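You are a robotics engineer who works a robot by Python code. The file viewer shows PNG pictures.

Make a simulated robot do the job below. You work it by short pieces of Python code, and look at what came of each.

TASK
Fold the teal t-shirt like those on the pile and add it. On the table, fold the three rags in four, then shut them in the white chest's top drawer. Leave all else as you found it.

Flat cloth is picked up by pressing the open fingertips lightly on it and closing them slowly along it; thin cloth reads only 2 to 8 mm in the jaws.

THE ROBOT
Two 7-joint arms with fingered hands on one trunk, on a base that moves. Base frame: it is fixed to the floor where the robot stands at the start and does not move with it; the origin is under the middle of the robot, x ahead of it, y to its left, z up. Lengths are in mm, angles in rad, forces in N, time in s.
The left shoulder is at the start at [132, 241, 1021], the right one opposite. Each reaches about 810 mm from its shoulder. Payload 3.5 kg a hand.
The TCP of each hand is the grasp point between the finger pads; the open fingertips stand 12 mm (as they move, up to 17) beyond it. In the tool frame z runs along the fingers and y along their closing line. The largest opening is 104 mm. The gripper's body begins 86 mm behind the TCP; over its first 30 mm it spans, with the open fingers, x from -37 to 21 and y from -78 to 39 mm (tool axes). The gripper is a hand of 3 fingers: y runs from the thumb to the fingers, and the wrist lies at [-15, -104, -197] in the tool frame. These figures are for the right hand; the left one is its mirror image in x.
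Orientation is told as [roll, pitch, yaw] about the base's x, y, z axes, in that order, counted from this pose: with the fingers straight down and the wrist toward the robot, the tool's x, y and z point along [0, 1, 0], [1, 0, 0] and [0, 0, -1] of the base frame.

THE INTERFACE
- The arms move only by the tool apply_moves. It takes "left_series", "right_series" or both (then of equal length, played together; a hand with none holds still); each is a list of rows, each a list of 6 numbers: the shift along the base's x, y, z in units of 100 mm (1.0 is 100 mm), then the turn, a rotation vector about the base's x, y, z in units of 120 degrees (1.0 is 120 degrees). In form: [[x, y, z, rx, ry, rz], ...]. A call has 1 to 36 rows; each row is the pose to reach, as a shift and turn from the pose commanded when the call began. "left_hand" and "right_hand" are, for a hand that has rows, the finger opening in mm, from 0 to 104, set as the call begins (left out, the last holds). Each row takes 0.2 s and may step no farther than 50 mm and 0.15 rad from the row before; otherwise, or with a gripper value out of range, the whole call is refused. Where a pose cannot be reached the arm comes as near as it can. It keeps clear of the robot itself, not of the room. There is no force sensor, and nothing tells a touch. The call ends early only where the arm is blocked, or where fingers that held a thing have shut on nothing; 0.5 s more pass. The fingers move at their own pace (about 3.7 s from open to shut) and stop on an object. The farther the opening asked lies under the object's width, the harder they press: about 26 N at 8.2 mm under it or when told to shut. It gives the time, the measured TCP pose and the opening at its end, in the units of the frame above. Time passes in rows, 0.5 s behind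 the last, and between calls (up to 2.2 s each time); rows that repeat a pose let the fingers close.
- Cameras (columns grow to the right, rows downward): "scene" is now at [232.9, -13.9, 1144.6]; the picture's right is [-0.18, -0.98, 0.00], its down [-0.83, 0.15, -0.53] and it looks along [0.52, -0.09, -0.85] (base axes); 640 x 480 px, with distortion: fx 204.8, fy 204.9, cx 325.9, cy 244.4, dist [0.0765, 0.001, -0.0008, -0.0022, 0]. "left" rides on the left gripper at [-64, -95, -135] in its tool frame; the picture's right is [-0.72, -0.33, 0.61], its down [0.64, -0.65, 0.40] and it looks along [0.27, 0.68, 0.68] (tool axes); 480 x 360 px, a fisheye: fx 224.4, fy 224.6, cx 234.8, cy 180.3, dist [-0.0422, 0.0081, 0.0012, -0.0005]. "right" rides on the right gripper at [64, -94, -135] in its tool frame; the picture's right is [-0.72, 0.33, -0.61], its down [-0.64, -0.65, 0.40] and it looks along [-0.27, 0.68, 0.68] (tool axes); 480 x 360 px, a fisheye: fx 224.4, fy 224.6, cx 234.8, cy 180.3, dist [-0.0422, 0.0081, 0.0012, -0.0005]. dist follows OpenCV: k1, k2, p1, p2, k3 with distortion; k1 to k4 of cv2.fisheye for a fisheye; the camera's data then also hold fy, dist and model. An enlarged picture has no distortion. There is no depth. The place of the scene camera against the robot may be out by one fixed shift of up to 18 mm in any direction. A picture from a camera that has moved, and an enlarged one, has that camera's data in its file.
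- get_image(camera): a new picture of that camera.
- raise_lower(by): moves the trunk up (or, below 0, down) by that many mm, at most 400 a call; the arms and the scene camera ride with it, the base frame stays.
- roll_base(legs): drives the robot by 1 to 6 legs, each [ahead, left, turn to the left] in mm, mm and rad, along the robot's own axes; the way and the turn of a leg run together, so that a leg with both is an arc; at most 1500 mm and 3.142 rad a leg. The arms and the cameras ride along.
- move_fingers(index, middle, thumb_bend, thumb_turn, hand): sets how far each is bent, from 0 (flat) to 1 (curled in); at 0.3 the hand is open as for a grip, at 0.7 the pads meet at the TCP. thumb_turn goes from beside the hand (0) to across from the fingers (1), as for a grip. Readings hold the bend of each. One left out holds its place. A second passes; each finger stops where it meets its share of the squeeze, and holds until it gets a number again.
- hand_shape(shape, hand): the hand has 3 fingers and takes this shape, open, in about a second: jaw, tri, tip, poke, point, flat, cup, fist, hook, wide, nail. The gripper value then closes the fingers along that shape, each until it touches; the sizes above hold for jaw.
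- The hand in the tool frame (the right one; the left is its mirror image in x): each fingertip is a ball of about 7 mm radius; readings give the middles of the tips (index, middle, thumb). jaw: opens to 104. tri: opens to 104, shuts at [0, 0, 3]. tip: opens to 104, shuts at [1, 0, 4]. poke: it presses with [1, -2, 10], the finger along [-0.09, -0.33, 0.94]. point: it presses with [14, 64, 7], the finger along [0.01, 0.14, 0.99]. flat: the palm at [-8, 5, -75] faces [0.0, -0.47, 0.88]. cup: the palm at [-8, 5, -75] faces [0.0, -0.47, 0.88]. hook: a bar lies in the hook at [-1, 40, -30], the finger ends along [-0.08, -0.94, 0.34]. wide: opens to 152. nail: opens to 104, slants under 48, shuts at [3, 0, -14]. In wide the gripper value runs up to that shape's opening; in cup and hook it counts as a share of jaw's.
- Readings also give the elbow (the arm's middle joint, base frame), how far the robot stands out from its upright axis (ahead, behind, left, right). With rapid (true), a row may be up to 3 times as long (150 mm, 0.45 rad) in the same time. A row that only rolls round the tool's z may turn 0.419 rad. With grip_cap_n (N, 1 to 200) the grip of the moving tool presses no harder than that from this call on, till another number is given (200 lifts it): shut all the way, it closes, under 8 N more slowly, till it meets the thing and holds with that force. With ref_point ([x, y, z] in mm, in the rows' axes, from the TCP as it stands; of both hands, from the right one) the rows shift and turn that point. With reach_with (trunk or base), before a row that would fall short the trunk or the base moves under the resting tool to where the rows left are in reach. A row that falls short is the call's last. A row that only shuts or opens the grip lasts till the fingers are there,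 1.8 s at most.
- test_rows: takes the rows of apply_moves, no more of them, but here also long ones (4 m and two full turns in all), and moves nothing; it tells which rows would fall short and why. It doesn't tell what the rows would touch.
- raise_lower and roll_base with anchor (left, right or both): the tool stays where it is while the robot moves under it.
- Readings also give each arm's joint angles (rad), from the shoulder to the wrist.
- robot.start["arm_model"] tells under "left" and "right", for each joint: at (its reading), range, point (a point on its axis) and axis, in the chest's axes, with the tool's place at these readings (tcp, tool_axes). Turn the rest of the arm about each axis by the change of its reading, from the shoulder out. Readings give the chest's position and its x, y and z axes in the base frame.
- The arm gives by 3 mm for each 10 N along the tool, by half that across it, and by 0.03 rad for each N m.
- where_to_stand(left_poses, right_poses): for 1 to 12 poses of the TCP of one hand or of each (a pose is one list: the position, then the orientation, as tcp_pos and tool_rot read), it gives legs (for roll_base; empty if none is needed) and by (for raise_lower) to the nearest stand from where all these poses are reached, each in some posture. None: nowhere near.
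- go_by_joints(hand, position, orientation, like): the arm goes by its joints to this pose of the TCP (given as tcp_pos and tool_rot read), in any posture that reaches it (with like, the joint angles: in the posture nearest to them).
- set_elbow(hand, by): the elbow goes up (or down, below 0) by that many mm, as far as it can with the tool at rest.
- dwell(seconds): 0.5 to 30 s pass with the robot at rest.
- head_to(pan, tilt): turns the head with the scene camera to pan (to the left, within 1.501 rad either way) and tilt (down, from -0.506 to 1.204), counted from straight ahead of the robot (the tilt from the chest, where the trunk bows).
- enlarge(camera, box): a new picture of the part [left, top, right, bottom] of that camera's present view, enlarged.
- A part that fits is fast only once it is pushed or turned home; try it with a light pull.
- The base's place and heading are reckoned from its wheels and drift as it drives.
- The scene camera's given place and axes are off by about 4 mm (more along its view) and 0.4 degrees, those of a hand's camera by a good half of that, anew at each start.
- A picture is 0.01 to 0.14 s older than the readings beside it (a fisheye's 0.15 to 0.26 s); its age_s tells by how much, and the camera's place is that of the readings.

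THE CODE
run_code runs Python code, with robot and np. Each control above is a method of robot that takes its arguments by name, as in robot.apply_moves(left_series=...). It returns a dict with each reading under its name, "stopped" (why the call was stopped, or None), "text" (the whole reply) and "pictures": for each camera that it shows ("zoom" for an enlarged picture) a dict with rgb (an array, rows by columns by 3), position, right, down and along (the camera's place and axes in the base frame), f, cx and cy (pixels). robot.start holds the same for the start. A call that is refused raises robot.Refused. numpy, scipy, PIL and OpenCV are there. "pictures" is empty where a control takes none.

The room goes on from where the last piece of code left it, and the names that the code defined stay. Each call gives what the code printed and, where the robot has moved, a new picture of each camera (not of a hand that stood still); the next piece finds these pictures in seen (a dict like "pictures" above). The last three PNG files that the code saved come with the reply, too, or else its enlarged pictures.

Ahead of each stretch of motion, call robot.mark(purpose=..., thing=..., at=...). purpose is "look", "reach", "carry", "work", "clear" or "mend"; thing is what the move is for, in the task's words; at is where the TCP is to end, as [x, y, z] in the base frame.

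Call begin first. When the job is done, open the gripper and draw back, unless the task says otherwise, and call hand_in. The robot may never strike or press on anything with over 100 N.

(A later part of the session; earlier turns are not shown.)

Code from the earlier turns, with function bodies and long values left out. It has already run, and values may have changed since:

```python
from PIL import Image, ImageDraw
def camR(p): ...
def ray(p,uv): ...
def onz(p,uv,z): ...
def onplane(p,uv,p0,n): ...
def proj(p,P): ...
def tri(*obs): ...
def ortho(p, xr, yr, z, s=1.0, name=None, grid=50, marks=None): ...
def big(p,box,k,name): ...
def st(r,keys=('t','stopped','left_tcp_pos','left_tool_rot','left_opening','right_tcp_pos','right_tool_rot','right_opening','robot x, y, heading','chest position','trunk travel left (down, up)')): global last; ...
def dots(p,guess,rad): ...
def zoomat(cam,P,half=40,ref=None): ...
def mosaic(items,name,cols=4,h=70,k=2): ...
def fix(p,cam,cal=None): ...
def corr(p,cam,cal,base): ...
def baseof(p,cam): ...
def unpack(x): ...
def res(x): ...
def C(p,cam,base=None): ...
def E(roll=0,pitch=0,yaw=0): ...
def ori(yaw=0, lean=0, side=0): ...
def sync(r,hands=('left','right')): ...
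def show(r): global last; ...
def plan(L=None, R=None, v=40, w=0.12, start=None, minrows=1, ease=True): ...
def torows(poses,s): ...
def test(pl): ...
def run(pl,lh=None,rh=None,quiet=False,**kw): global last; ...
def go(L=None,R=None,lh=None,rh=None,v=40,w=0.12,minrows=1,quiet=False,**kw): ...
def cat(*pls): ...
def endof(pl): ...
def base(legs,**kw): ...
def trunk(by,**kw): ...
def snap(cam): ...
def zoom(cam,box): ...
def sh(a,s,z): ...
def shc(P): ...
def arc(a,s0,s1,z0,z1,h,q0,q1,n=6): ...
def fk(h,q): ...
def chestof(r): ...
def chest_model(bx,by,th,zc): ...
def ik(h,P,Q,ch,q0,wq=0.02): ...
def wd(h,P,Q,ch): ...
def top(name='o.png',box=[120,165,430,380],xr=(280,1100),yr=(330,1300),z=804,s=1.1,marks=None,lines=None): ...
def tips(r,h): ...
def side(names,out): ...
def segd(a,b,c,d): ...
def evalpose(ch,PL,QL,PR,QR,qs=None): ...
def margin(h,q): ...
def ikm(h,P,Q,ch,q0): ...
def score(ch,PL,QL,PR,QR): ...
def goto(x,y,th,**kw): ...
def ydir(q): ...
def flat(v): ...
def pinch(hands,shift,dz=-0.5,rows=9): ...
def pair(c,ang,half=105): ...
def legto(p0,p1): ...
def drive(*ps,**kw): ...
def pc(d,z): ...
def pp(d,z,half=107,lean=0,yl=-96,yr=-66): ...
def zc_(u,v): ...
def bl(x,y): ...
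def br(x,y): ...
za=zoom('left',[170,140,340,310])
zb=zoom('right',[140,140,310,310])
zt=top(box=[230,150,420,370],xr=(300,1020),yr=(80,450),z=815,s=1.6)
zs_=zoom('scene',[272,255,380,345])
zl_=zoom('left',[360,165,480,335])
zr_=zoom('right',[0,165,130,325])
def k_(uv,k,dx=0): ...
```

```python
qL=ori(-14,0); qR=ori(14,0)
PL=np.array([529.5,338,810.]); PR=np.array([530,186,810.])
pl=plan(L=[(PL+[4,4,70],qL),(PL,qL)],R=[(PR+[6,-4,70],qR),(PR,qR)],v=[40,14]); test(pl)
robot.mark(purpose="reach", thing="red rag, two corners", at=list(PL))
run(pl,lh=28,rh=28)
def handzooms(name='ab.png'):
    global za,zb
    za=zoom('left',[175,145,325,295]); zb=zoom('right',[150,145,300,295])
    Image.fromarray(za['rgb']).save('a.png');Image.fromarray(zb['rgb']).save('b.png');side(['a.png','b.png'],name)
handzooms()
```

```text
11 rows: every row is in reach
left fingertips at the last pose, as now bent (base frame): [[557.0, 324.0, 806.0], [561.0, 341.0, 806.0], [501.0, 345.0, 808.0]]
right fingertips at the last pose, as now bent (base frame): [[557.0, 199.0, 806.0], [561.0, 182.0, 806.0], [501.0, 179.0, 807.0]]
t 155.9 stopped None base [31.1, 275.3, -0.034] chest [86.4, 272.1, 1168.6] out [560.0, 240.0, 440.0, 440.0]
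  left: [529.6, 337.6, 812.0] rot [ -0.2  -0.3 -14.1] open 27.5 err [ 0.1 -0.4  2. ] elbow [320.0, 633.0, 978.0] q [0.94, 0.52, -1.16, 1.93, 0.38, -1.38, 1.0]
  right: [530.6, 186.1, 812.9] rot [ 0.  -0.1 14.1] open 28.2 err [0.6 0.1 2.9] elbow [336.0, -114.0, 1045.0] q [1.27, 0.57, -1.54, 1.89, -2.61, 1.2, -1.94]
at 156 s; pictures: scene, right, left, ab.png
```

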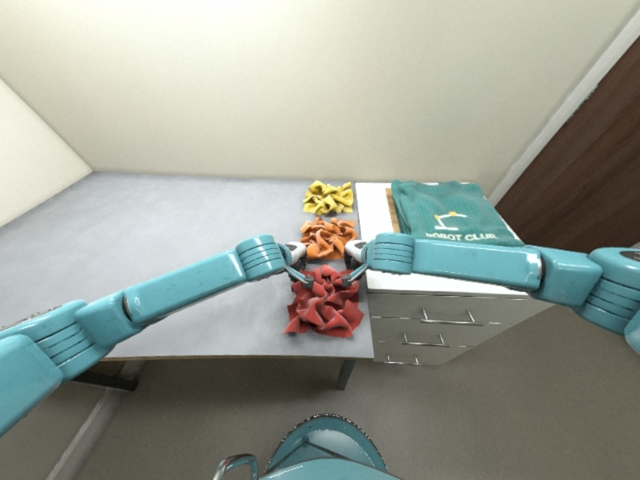

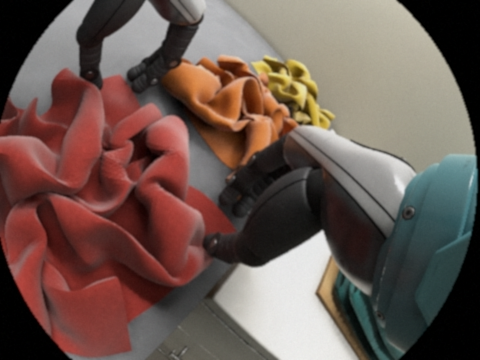

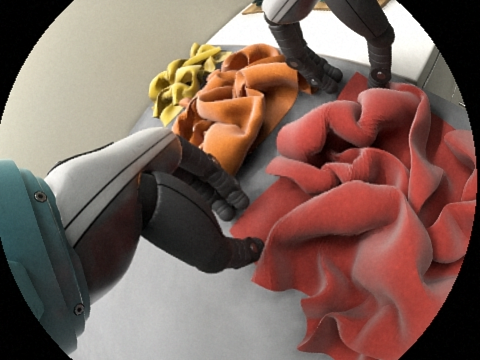

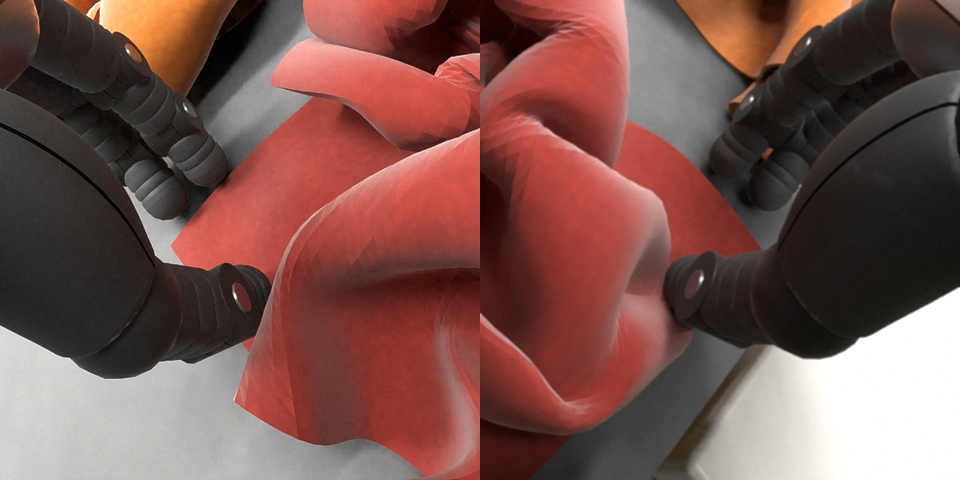

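```python
pinch(['left','right'],-12,dz=0,rows=7)
robot.mark(purpose="carry", thing="red rag, lift and open out", at=[540,365,900])
go(L=[([522,345,850],None),([530,368,905],ori(-10,6))],R=[([522,180,850],None),([528,162,905],ori(10,6))],v=18)
handzooms()
```

```text
t 157.8 stopped None base [31.2, 275.3, -0.034] chest [86.9, 272.3, 1168.3] out [540.0, 240.0, 440.0, 440.0]
  left: [518.8, 341.1, 812.2] rot [  0.1  -0.2 -14. ] open 0.0 err [0.9 0.2 2.2] elbow [315.0, 638.0, 976.0] q [0.92, 0.54, -1.17, 1.98, 0.37, -1.4, 1.01]
  right: [521.0, 184.8, 813.7] rot [ 0.1 -0.5 14.1] open 0.0 err [2.6 1.7 3.7] elbow [333.0, -119.0, 1044.0] q [1.26, 0.58, -1.55, 1.94, -2.64, 1.22, -1.92]
left [[-6.0, 3.8, 3.2], [11.1, -2.5, 3.4], [0.7, -3.9, 3.4]]
right [[5.5, 2.0, 4.2], [-12.1, 0.4, 5.4], [-1.5, -11.0, 4.5]]
t 159.7 stopped None base [31.1, 275.3, -0.034] chest [87.2, 272.1, 1168.6] out [540.0, 240.0, 470.0, 470.0]
  left: [529.5, 367.9, 905.3] rot [  0.   -5.9 -10. ] open 0.0 err [-0.5 -0.1  0.3] elbow [328.0, 659.0, 1008.0] q [1.03, 0.61, -1.05, 2.17, 0.44, -1.58, 1.06]
  right: [527.9, 161.6, 905.3] rot [ 0.  -6.1 10. ] open 0.0 err [-0.1 -0.4  0.3] elbow [332.0, -144.0, 1083.0] q [1.39, 0.68, -1.45, 2.13, -2.56, 1.38, -1.87]
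at 160 s; pictures: scene, right, left, ab.png
```

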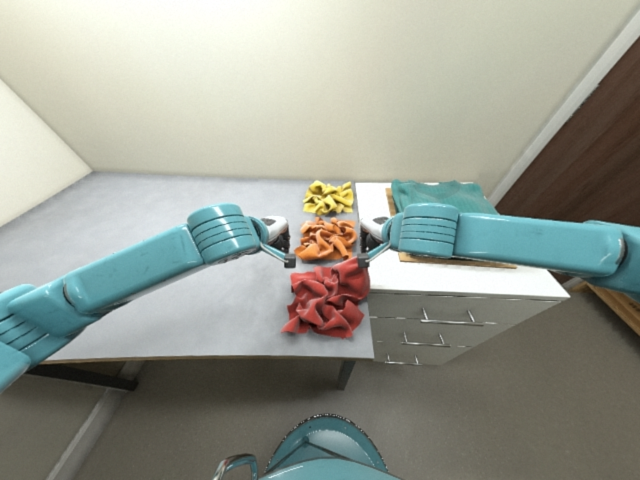

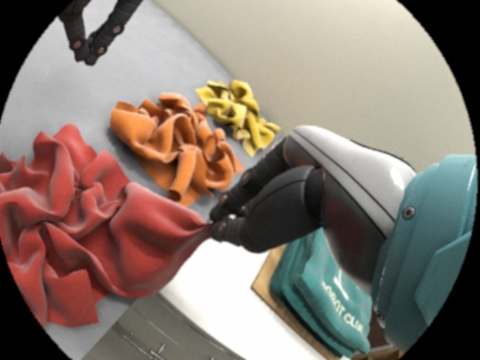

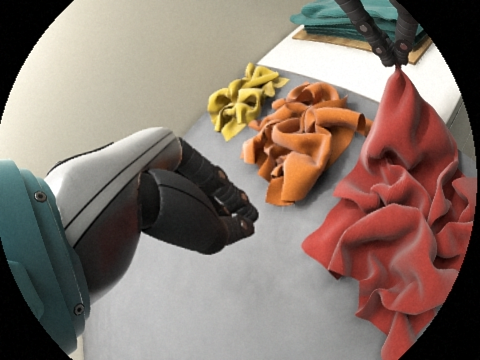

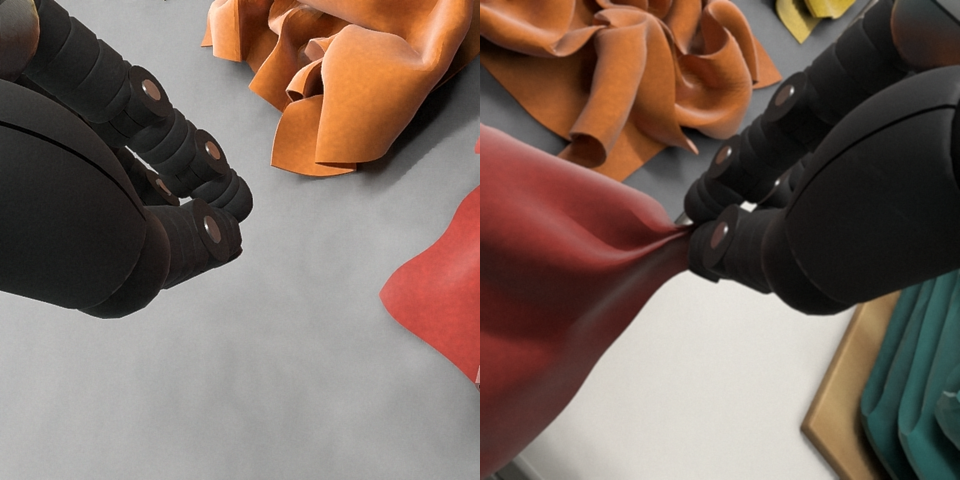

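```python
zs_=zoom('scene',[272,240,380,330]); zl_=zoom('left',[270,170,400,300]); zr_=zoom('right',[10,100,140,230])
Image.fromarray(zl_['rgb']).resize((720,720),Image.BICUBIC).save('a.png');Image.fromarray(zr_['rgb']).resize((720,720),Image.BICUBIC).save('b.png');side(['a.png','b.png'],'ab.png')
ortho(zs_,(420,590),(250,400),804,4,'a.png',grid=25);ortho(zl_,(420,590),(250,400),804,4,'b.png',grid=25);side(['a.png','b.png'],'o.png')
```

```text
at 160 s; pictures: ab.png, o.png
```

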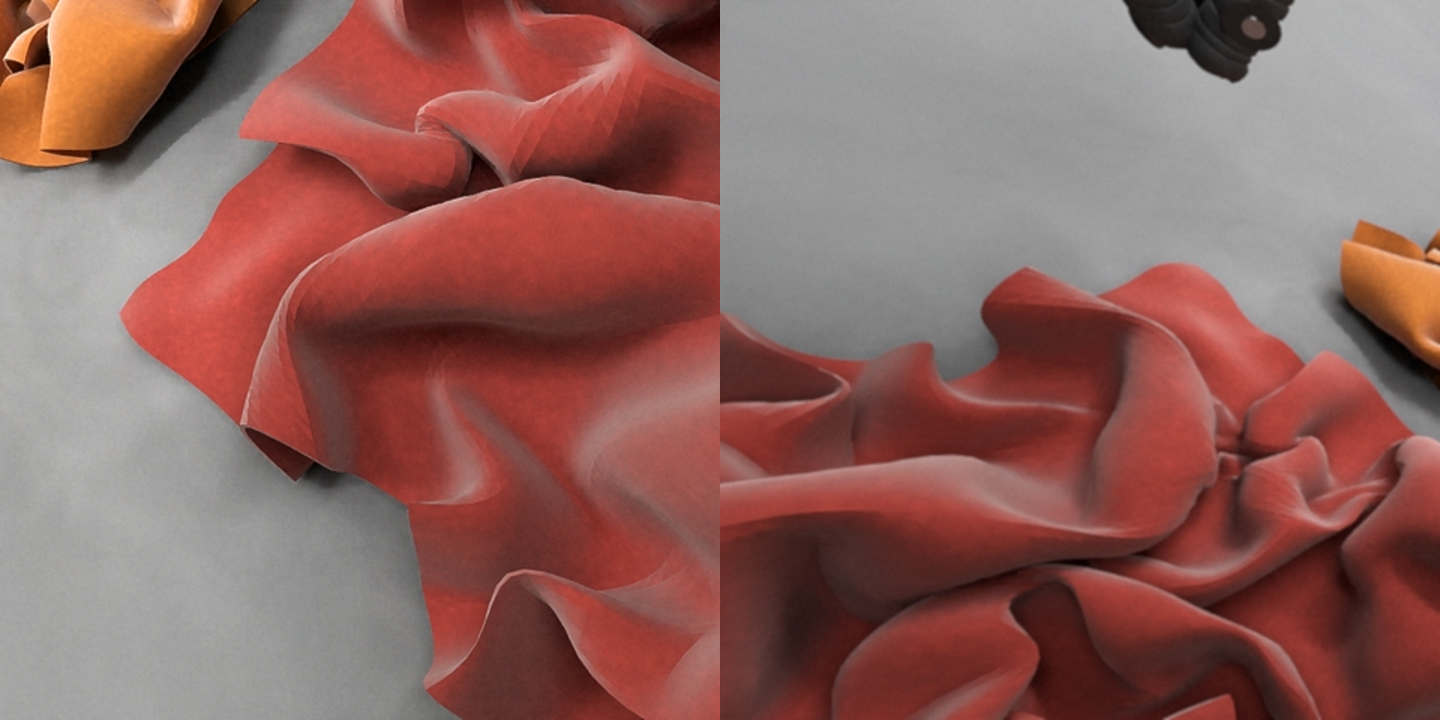

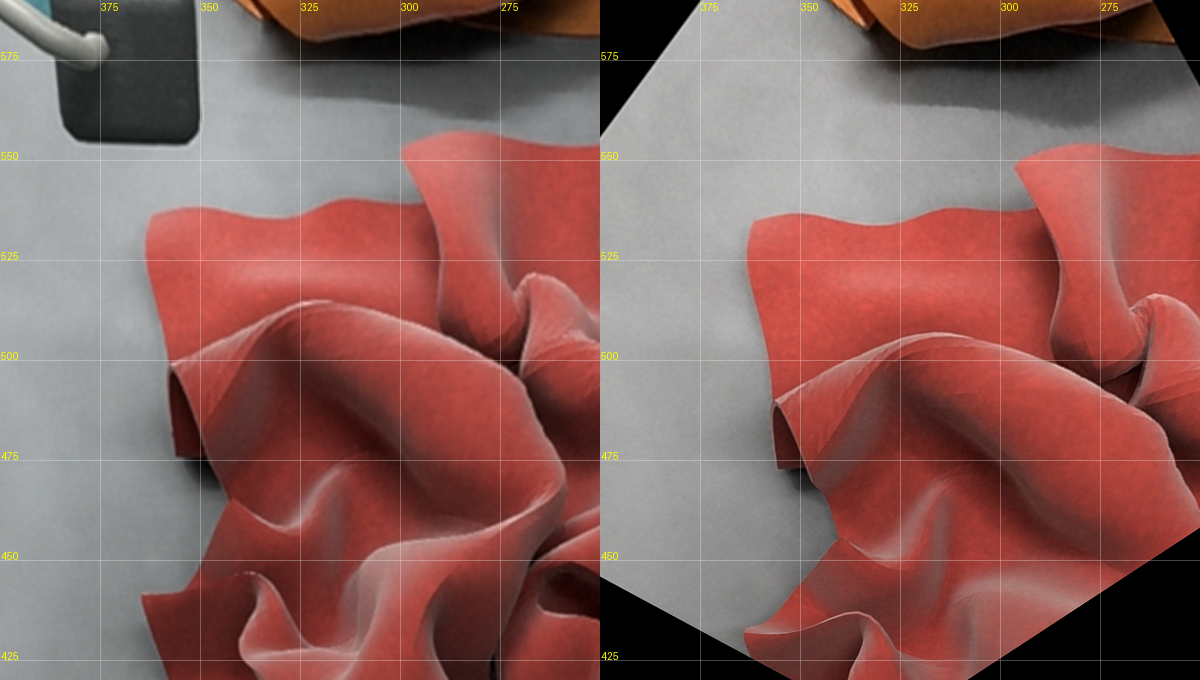

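```python
qL=ori(-85,0); PL=np.array([519,331,810.])
pl=plan(L=[(PL+[2,4,50],qL),(PL,qL)],v=[30,14],w=0.14); test(pl)
robot.mark(purpose="mend", thing="red rag, left corner", at=list(PL))
run(pl,lh=40)
za=zoom('left',[175,145,325,295]); Image.fromarray(za['rgb']).save('a.png')
pinch(['left'],-4,dz=0,rows=9)
zb=zoom('left',[175,145,325,295]); Image.fromarray(zb['rgb']).save('b.png'); side(['a.png','b.png'],'ab.png')
```

```text
13 rows: every row is in reach
left fingertips at the last pose, as now bent (base frame): [[513.0, 325.0, 805.0], [530.0, 330.0, 807.0], [519.0, 334.0, 808.0]]
t 162.8 stopped None base [31.1, 275.3, -0.034] chest [86.8, 272.1, 1168.4] out [540.0, 240.0, 460.0, 470.0]
  left: [518.7, 330.7, 812.4] rot [  0.1  -0.3 -85.2] open 39.0 err [-0.3 -0.3  2.4] elbow [343.0, 649.0, 1020.0] q [1.12, 0.59, -1.21, 1.6, 1.44, -1.03, -0.64]
  right: [527.5, 161.8, 905.3] rot [ 0. -6. 10.] open 0.0 err [-0.5 -0.2  0.3] elbow [332.0, -144.0, 1083.0] q [1.39, 0.68, -1.45, 2.13, -2.56, 1.38, -1.87]
t 166.9 stopped None base [31.1, 275.3, -0.036] chest [87.1, 271.8, 1168.3] out [540.0, 240.0, 460.0, 470.0]
  left: [518.9, 333.4, 812.1] rot [  0.2  -0.2 -85.3] open 3.5 err [ 0.2 -1.6  2.1] elbow [342.0, 651.0, 1020.0] q [1.12, 0.59, -1.2, 1.61, 1.44, -1.03, -0.64]
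  right: [527.6, 161.6, 905.0] rot [ 0. -6. 10.] open 0.0 err [-0.4 -0.4 -0. ] elbow [332.0, -144.0, 1083.0] q [1.39, 0.68, -1.45, 2.13, -2.56, 1.38, -1.87]
left [[-5.1, 13.5, 1.9], [12.2, 8.3, 4.1], [-0.4, -0.6, 1.9]]
at 167 s; pictures: scene, left, ab.png
```

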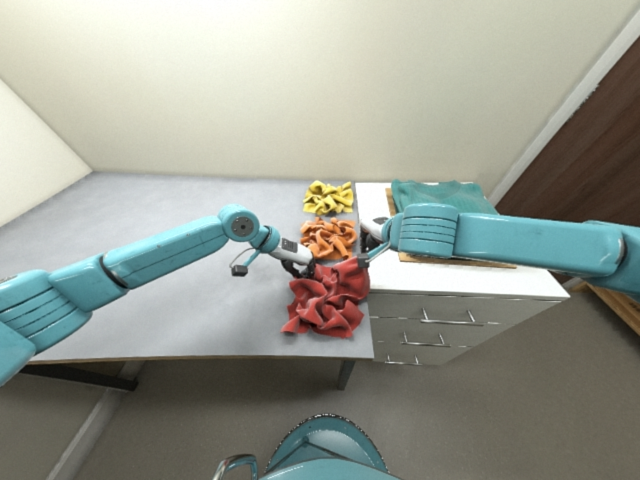

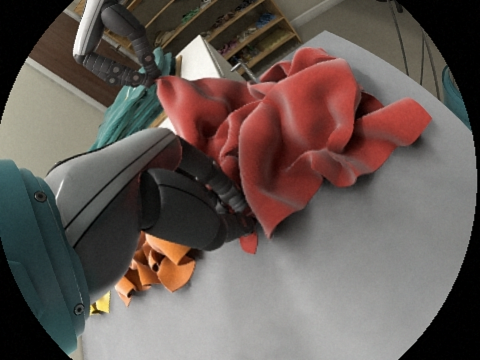

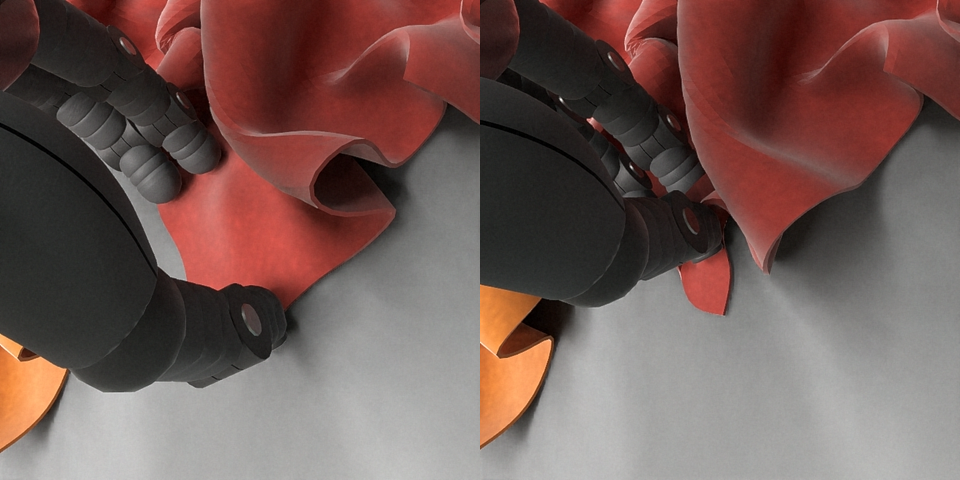

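```python
robot.mark(purpose="carry", thing="red rag, lift and open out", at=[540,420,1030])
go(L=[([520,345,870],ori(-75,0)),([540,420,1030],ori(-45,10))],R=[([530,165,930],None),([538,150,1030],ori(14,10))],v=26)
handzooms()
```

```text
t 169.4 stopped None base [31.1, 275.3, -0.034] chest [87.1, 272.3, 1169.2] out [550.0, 240.0, 550.0, 490.0]
  left: [539.0, 419.2, 1030.4] rot [ -0.3 -10.1 -44.8] open 2.6 err [-1.  -0.8  0.4] elbow [303.0, 741.0, 1106.0] q [1.32, 0.97, -0.92, 2.09, 1.29, -1.15, 0.29]
  right: [538.0, 152.1, 1030.8] rot [  0.3 -10.2  13.9] open 0.0 err [0.  2.1 0.8] elbow [334.0, -159.0, 1144.0] q [1.6, 0.74, -1.28, 2.18, -2.27, 1.43, -2.01]
at 170 s; pictures: scene, right, left, ab.png
```

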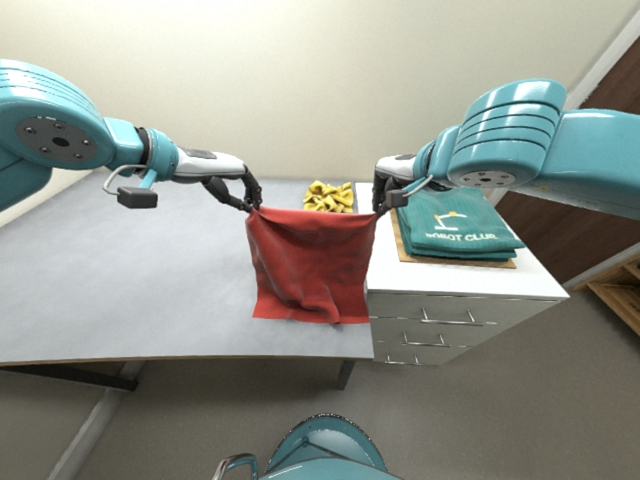

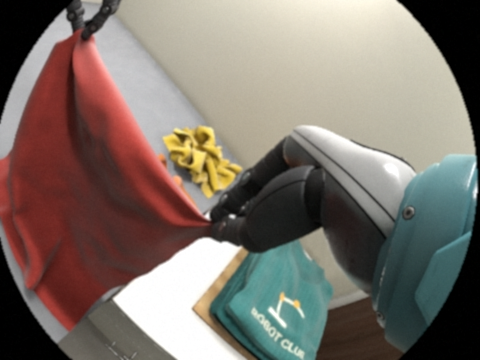

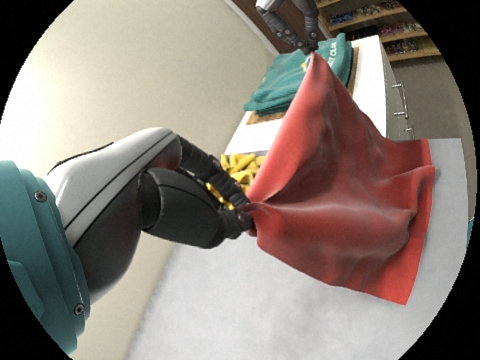

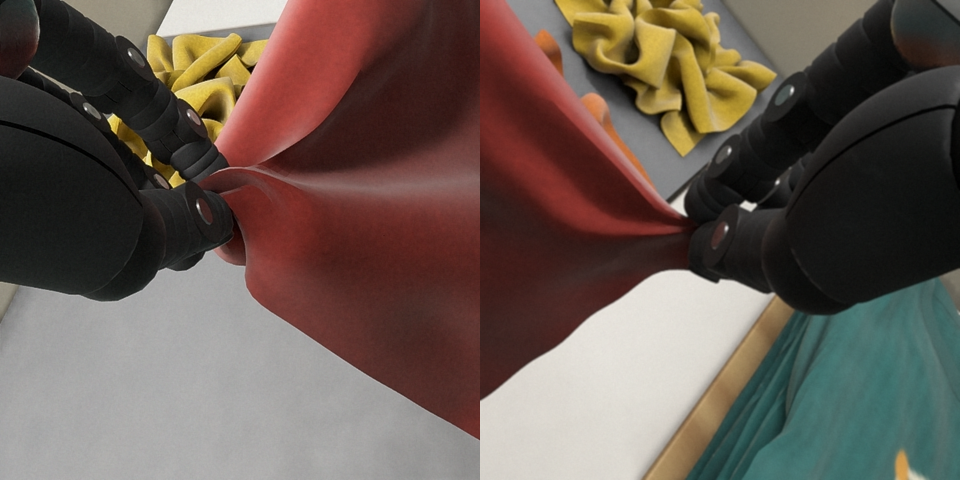

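```python
robot.mark(purpose="carry", thing="red rag, to the free table", at=[700,830,1160])
pl=plan(L=[([545,416,1110],ori(-45,16)),([600,414,1175],ori(-45,24))],R=[([540,154,1110],ori(14,16)),([592,153,1175],ori(14,24))],v=25); test(pl); run(pl)
drive((45,690,-0.035))
zs_=zoom('scene',[230,130,420,320]); Image.fromarray(zs_['rgb']).save('zc.png')
```

```text
7 rows: every row is in reach
left fingertips at the last pose, as now bent (base frame): [[607.0, 398.0, 1179.0], [609.0, 420.0, 1175.0], [602.0, 411.0, 1175.0]]
right fingertips at the last pose, as now bent (base frame): [[594.0, 159.0, 1172.0], [596.0, 141.0, 1171.0], [586.0, 149.0, 1168.0]]
t 171.8 stopped None base [31.1, 275.3, -0.034] chest [87.1, 272.1, 1169.2] out [600.0, 240.0, 530.0, 480.0]
  left: [599.9, 413.7, 1174.7] rot [  0.  -23.8 -45.2] open 2.6 err [-0.1 -0.3 -0.3] elbow [339.0, 714.0, 1142.0] q [1.53, 0.83, -0.78, 1.82, 1.42, -1.18, 0.16]
  right: [592.3, 153.4, 1175.0] rot [  0.  -24.   14.1] open 0.0 err [0.3 0.4 0. ] elbow [343.0, -145.0, 1197.0] q [1.81, 0.68, -1.14, 1.99, -2.22, 1.4, -2.15]
t 174.6 stopped None base [42.2, 677.0, -0.045] chest [100.6, 677.4, 1169.2] out [600.0, 240.0, 530.0, 480.0]
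  left: [614.8, 813.9, 1174.6] rot [  0.  -23.9 -45.7] open 2.6 err [0. 0. 0.] elbow [357.0, 1116.0, 1142.0] q [1.53, 0.83, -0.78, 1.82, 1.42, -1.18, 0.16]
  right: [604.3, 553.4, 1174.8] rot [  0.  -24.1  13.5] open 0.0 err [0. 0. 0.] elbow [352.0, 257.0, 1197.0] q [1.81, 0.68, -1.15, 2.0, -2.22, 1.4, -2.15]
at 175 s; pictures: scene, right, left, zc.png
```

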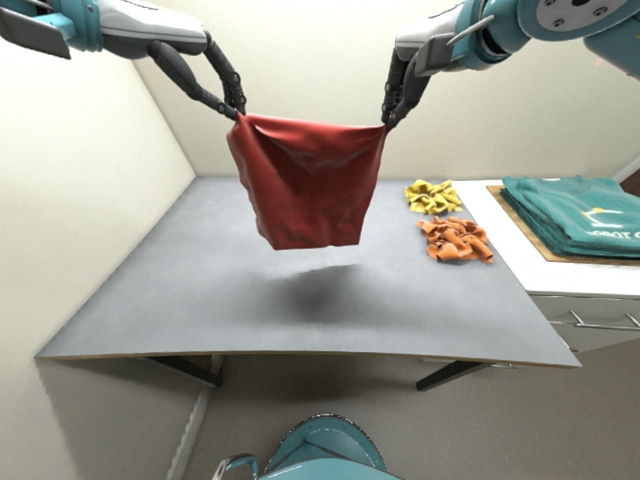

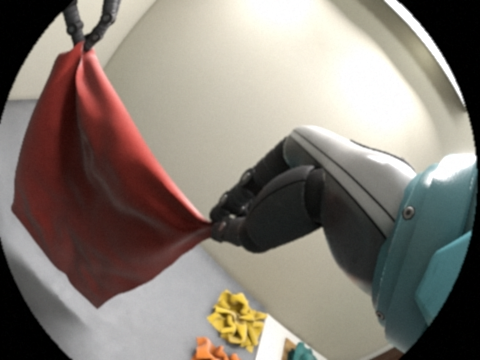

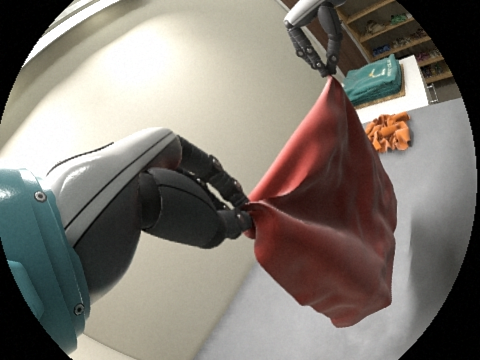

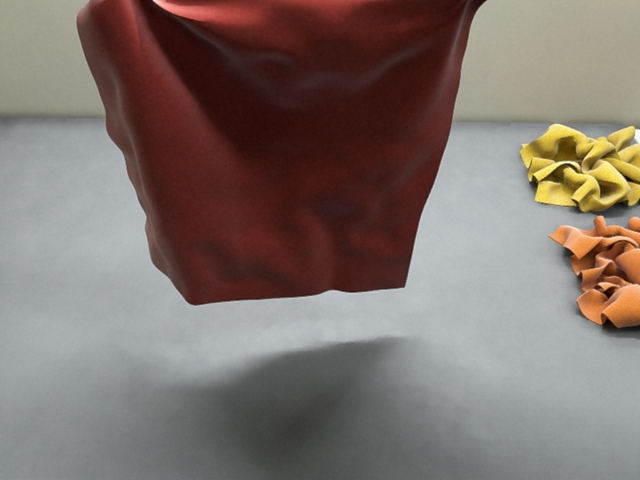

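```python
Lc=C(snap('left'),'left');Rc=C(snap('right'),'right');Sc=C(snap('scene'),'scene')
print('BR',tri((Sc,(359,244)),(Rc,(98,308))))
print('bend',tri((Sc,(275,250)),(Lc,(391,305)),(Rc,(13,209))))
for uv in [(258,231),(260,233),(256,215)]: print('BL',tri((Sc,uv),(Lc,(338,327))))
Image.fromarray(zoom('left',[230,160,420,350])['rgb']).save('a.png');Image.fromarray(zoom('scene',[200,90,400,270])['rgb']).save('b.png');side(['a.png','b.png'],'ab.png')
```

```text
BR (array([601.8, 567.8, 862.7]), array([0.8, 0.8]))
bend (array([567.4, 794. , 887.1]), array([1.2, 3.9, 3. ]))
BL (array([644.2, 849. , 886. ]), array([2.3, 2.3]))
BL (array([651. , 848.2, 871.1]), array([2.4, 2.4]))
BL (array([622.2, 843.3, 952.7]), array([10.4, 10.4]))
at 178 s; pictures: ab.png
```

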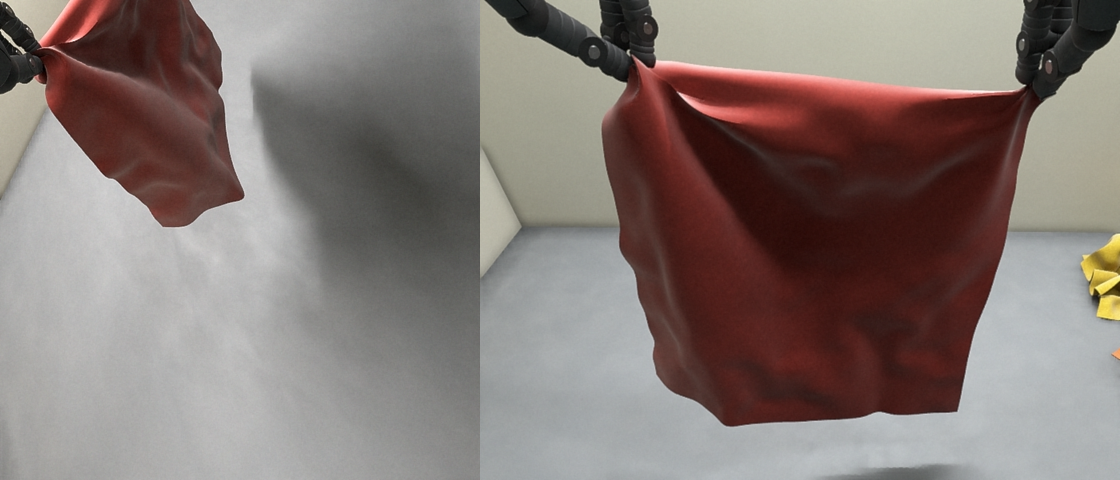

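```python
TA=np.array([np.cos(np.radians(-2.4)),np.sin(np.radians(-2.4)),0]); TB=np.array([-TA[1],TA[0],0])
def tp(x,y,z,y0): # x along the table's depth, y across, about the line y0
    return np.array([600,y0,0.])+(x-600)*TA+y*TB+[0,0,z]
y0=684; hL,hR=131,-131
def rp(x,z,lean,dzl=0,dxl=0): return (tp(x+dxl,hL,z+dzl,y0),ori(-47,lean)),(tp(x,hR,z,y0),ori(12,lean))
W=[rp(770,1150,32,-14),rp(785,1108,30,-16),rp(690,1010,20,-14,4),rp(570,925,8,-8,10),rp(455,885,0,0,16)]
pl=plan(L=[w[0] for w in W],R=[w[1] for w in W],v=[32,18,26,26,24])
ch=chestof(last); print([round(wd('left',p,q,ch)) for p,q in pl['left']],[round(wd('right',p,q,ch)) for p,q in pl['right']]); test(pl)
```

```text
[440, 473, 500, 519, 531, 538, 544, 545, 540, 526, 508, 488, 471, 456, 441, 426, 411, 396, 381, 365, 349, 332, 315, 298] [398, 429, 454, 471, 481, 488, 493, 495, 490, 477, 459, 440, 423, 409, 396, 382, 369, 355, 342, 328, 313, 299, 284, 269]
24 rows: every row is in reach
left fingertips at the last pose, as now bent (base frame): [[483.0, 804.0, 882.0], [485.0, 826.0, 884.0], [479.0, 818.0, 885.0]]
right fingertips at the last pose, as now bent (base frame): [[450.0, 565.0, 881.0], [451.0, 547.0, 881.0], [441.0, 555.0, 882.0]]
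at 179 s; pictures: scene
```

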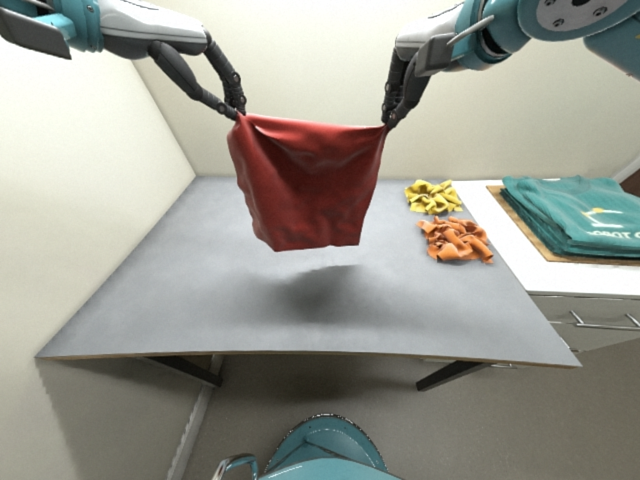

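```python
robot.mark(purpose="work", thing="red rag, spread it on the table", at=list(W[-1][0][0]))
run(pl)
zt=top(box=[200,180,420,345],xr=(380,880),yr=(450,950),z=803,s=1.8);
```

```text
t 183.8 stopped None base [42.2, 677.4, -0.045] chest [100.4, 677.3, 1169.5] out [470.0, 240.0, 550.0, 490.0]
  left: [475.8, 819.9, 885.3] rot [  0.    0.  -47.1] open 2.6 err [-0.8 -0.4  0.3] elbow [283.0, 1151.0, 1049.0] q [0.96, 1.0, -1.0, 2.27, 0.97, -1.12, 0.38]
  right: [448.8, 559.9, 885.2] rot [ 0.1 -0.3 11.9] open 0.0 err [-0.8  0.7  0.2] elbow [321.0, 245.0, 1063.0] q [1.28, 0.74, -1.46, 2.39, -2.58, 1.53, -1.8]
at 184 s; pictures: scene, right, left, o.png
```

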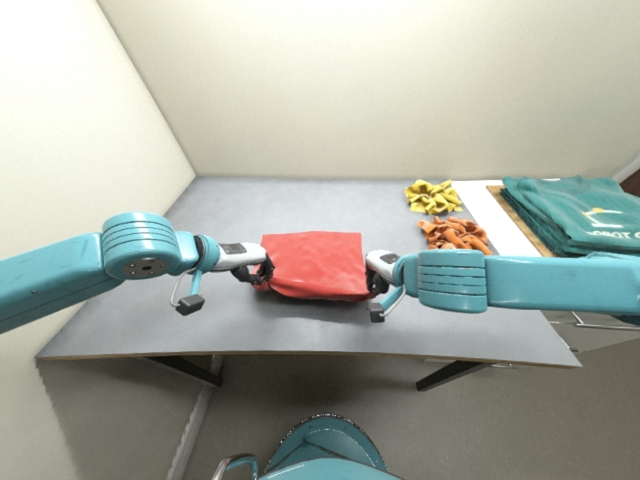

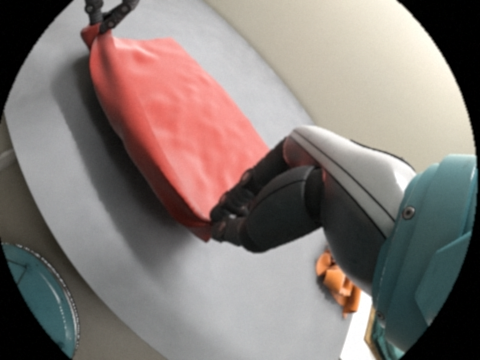

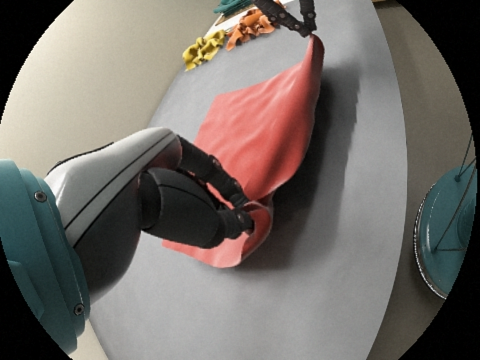

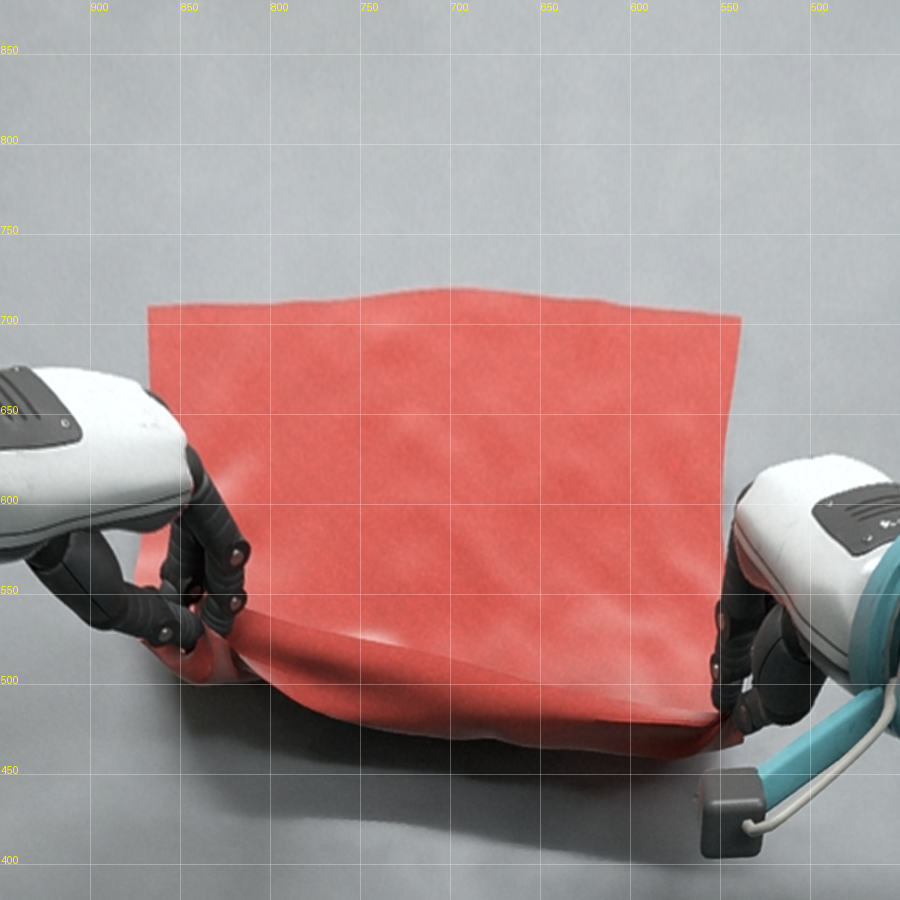

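```python
L_=[([520,818,945],ori(-47,0)),([610,817,925],ori(-47,-6)),([660,816,870],ori(-47,-10)),([676,816,826],ori(-47,-12))]
R_=[([505,556,955],ori(12,0)),([605,554,935],ori(8,-8)),([665,553,875],ori(4,-14)),([682,552,826],ori(0,-18))]
pl=plan(L=L_,R=R_,v=[26,26,22,14]); test(pl)
robot.mark(purpose="work", thing="red rag, fold in half", at=[676,816,826])
run(pl)
zt=top(box=[200,180,420,345],xr=(480,780),yr=(480,930),z=806,s=2.4);
handzooms()
```

```text
15 rows: every row is in reach
left fingertips at the last pose, as now bent (base frame): [[682.0, 800.0, 820.0], [685.0, 822.0, 825.0], [678.0, 813.0, 826.0]]
right fingertips at the last pose, as now bent (base frame): [[683.0, 558.0, 822.0], [680.0, 540.0, 822.0], [672.0, 550.0, 826.0]]
t 187.7 stopped None base [42.2, 677.4, -0.045] chest [100.5, 677.5, 1169.5] out [710.0, 240.0, 410.0, 330.0]
  left: [675.1, 815.2, 825.8] rot [ -0.1  12.  -47. ] open 2.6 err [-0.9 -0.8 -0.2] elbow [397.0, 1001.0, 1050.0] q [1.27, 0.4, -1.09, 1.04, 1.18, -1.16, -0.27]
  right: [681.1, 553.0, 826.0] rot [-0.1 18.4  0.2] open 0.0 err [-0.9  1.   0. ] elbow [400.0, 407.0, 1082.0] q [1.43, 0.15, -1.37, 0.8, -2.08, 1.21, -2.51]
at 188 s; pictures: scene, right, left, o.png, ab.png
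```

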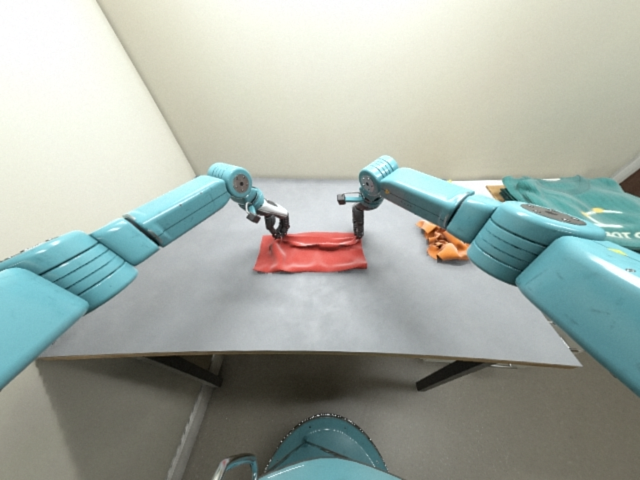

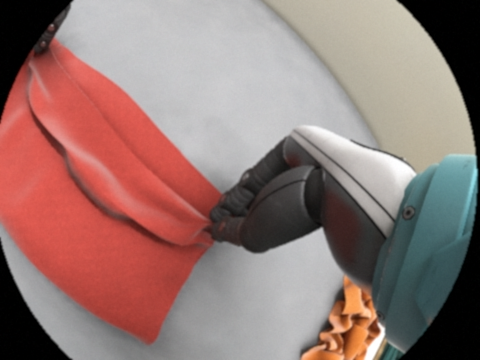

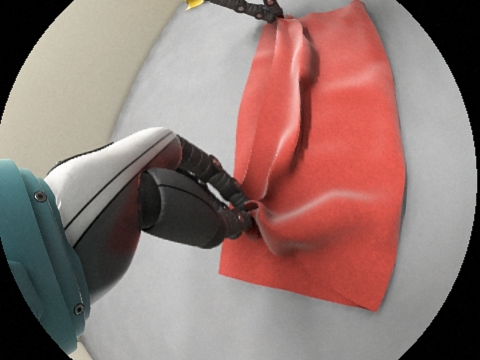

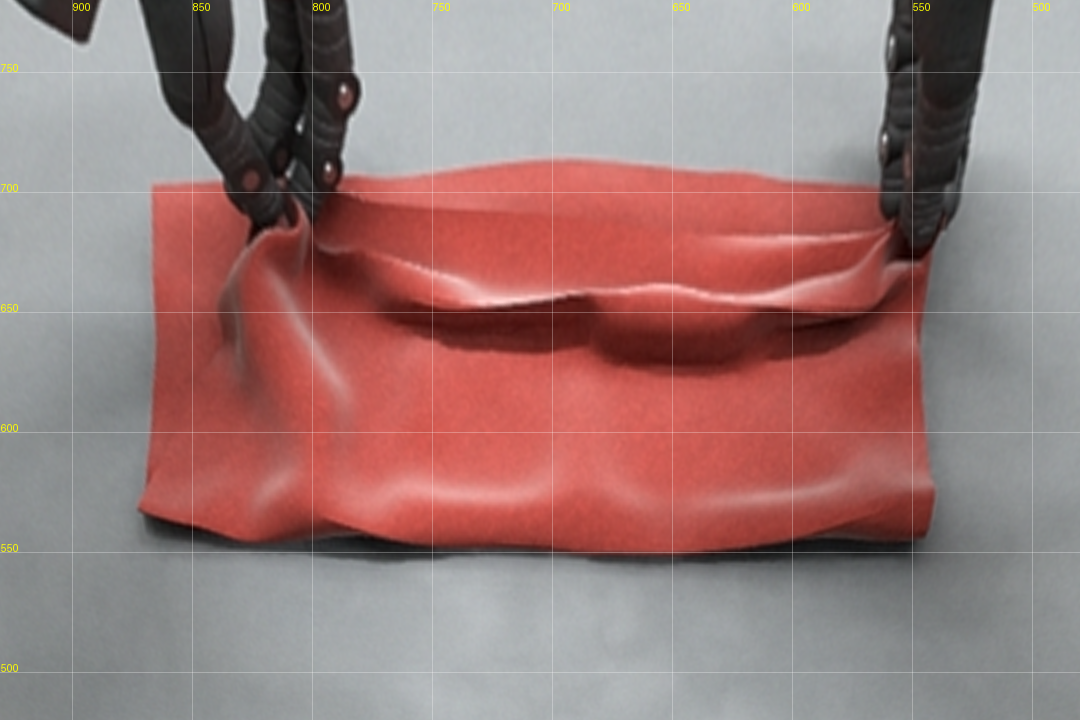

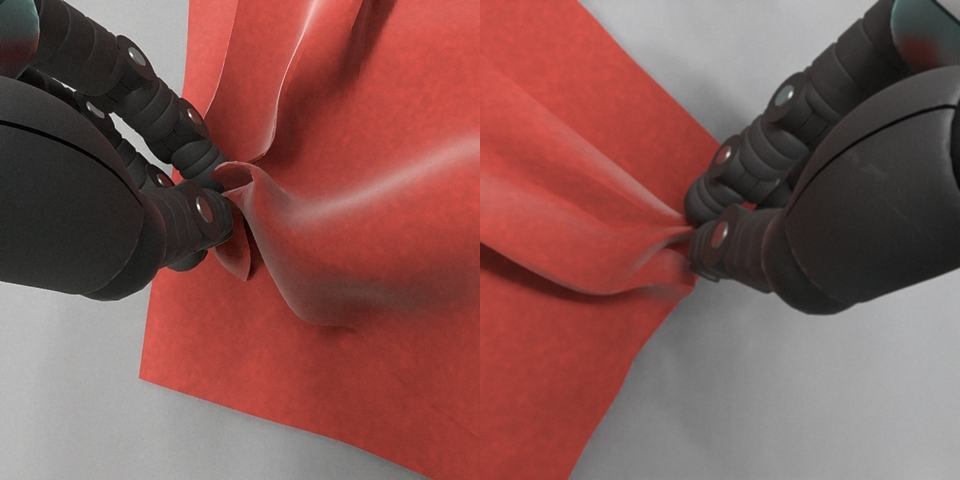

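```python
robot.mark(purpose="clear", thing="red rag", at=[690,830,890])
go(L=[([678,818,826],None)],R=[([684,551,826],None)],lh=40,rh=40,minrows=6,quiet=True)
go(L=[([684,826,850],ori(-50,-6)),([690,830,895],ori(-60,0))],R=[([692,548,850],ori(0,-10)),([670,520,895],ori(10,0))],v=[14,24])
zt=top(box=[220,200,400,300],xr=(480,780),yr=(480,930),z=806,s=2.4);
Image.fromarray(zoom('left',[220,100,460,340])['rgb']).save('a.png');Image.fromarray(zoom('right',[20,100,260,340])['rgb']).save('b.png');side(['a.png','b.png'],'ab.png')
```

```text
t 191.6 stopped None base [42.2, 677.5, -0.045] chest [101.0, 677.5, 1168.5] out [700.0, 240.0, 440.0, 440.0]
  left: [690.0, 830.4, 894.9] rot [  0.   0. -60.] open 40.0 err [ 0.   0.4 -0.1] elbow [392.0, 1031.0, 1063.0] q [1.29, 0.5, -0.94, 1.1, 1.4, -1.19, -0.62]
  right: [669.9, 519.6, 894.9] rot [-0.3  0.  10. ] open 39.4 err [-0.1 -0.4 -0.1] elbow [367.0, 294.0, 1090.0] q [1.43, 0.54, -1.35, 1.48, -2.28, 1.12, -2.36]
at 192 s; pictures: scene, right, left, o.png, ab.png
```

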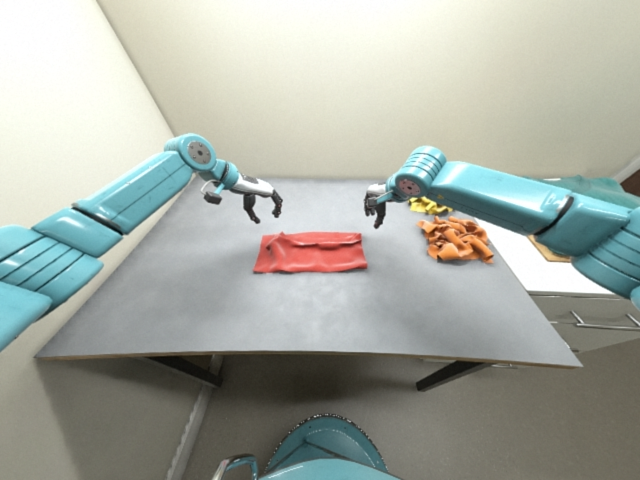

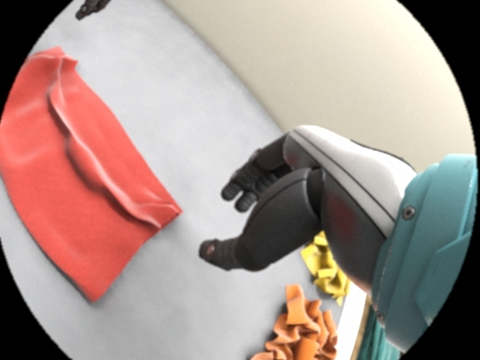

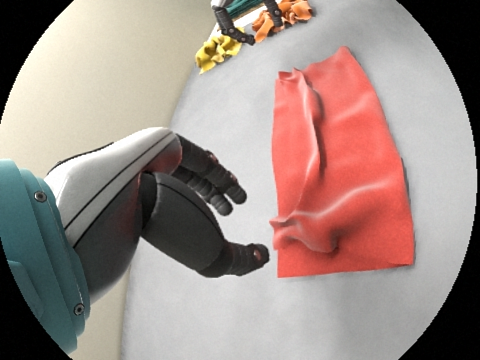

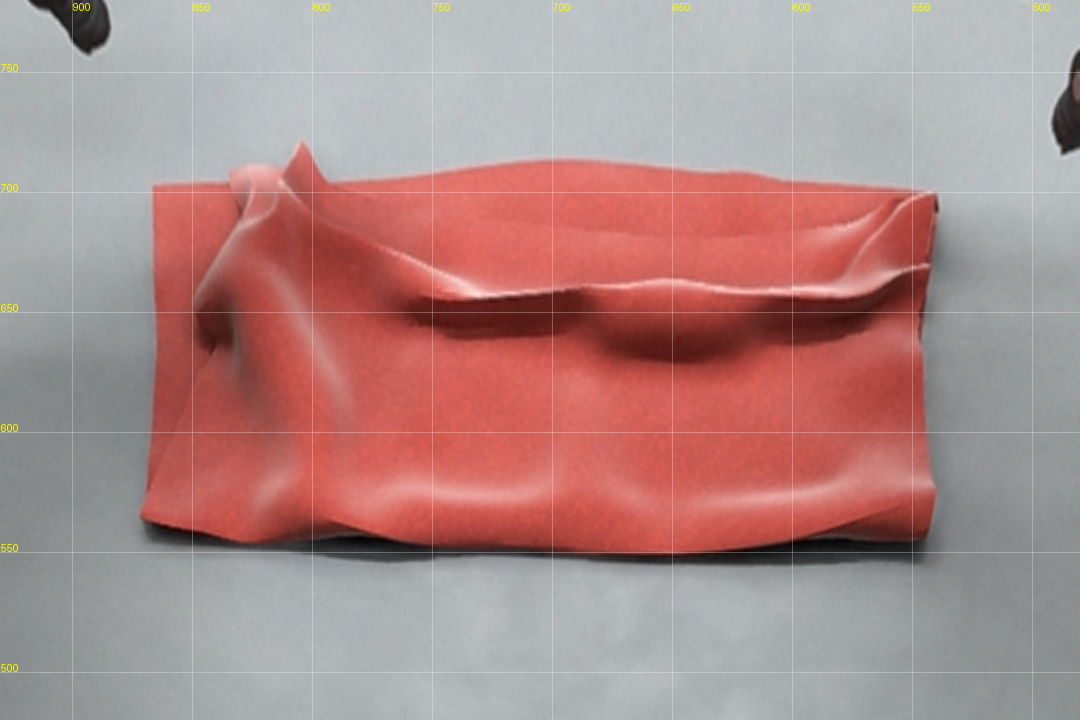

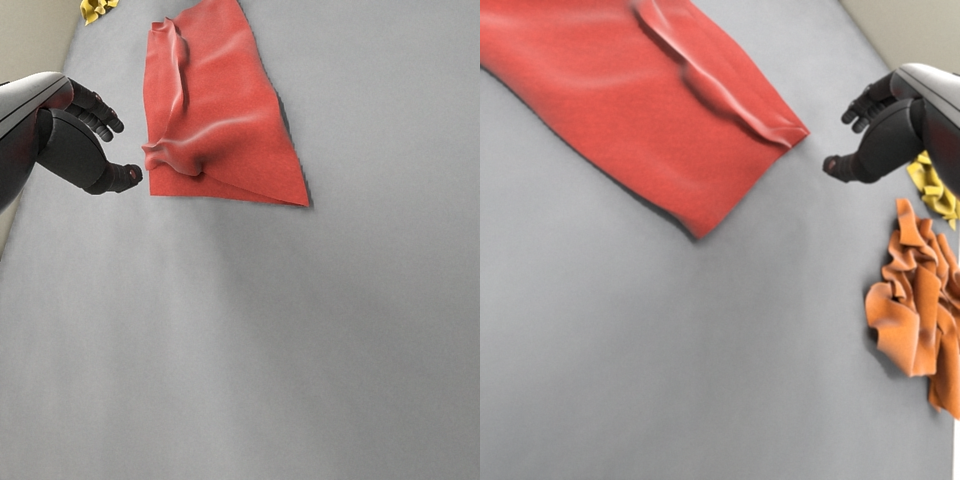

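```python
za=zoom('left',[255,195,355,285]); zb=zoom('scene',[245,215,315,275]); zc=zoom('right',[20,25,110,115])
Image.fromarray(za['rgb']).save('a.png');Image.fromarray(zb['rgb']).save('b.png');Image.fromarray(zc['rgb']).save('c.png');side(['a.png','b.png','c.png'],'ab.png')
```

```text
at 192 s; pictures: ab.png
```

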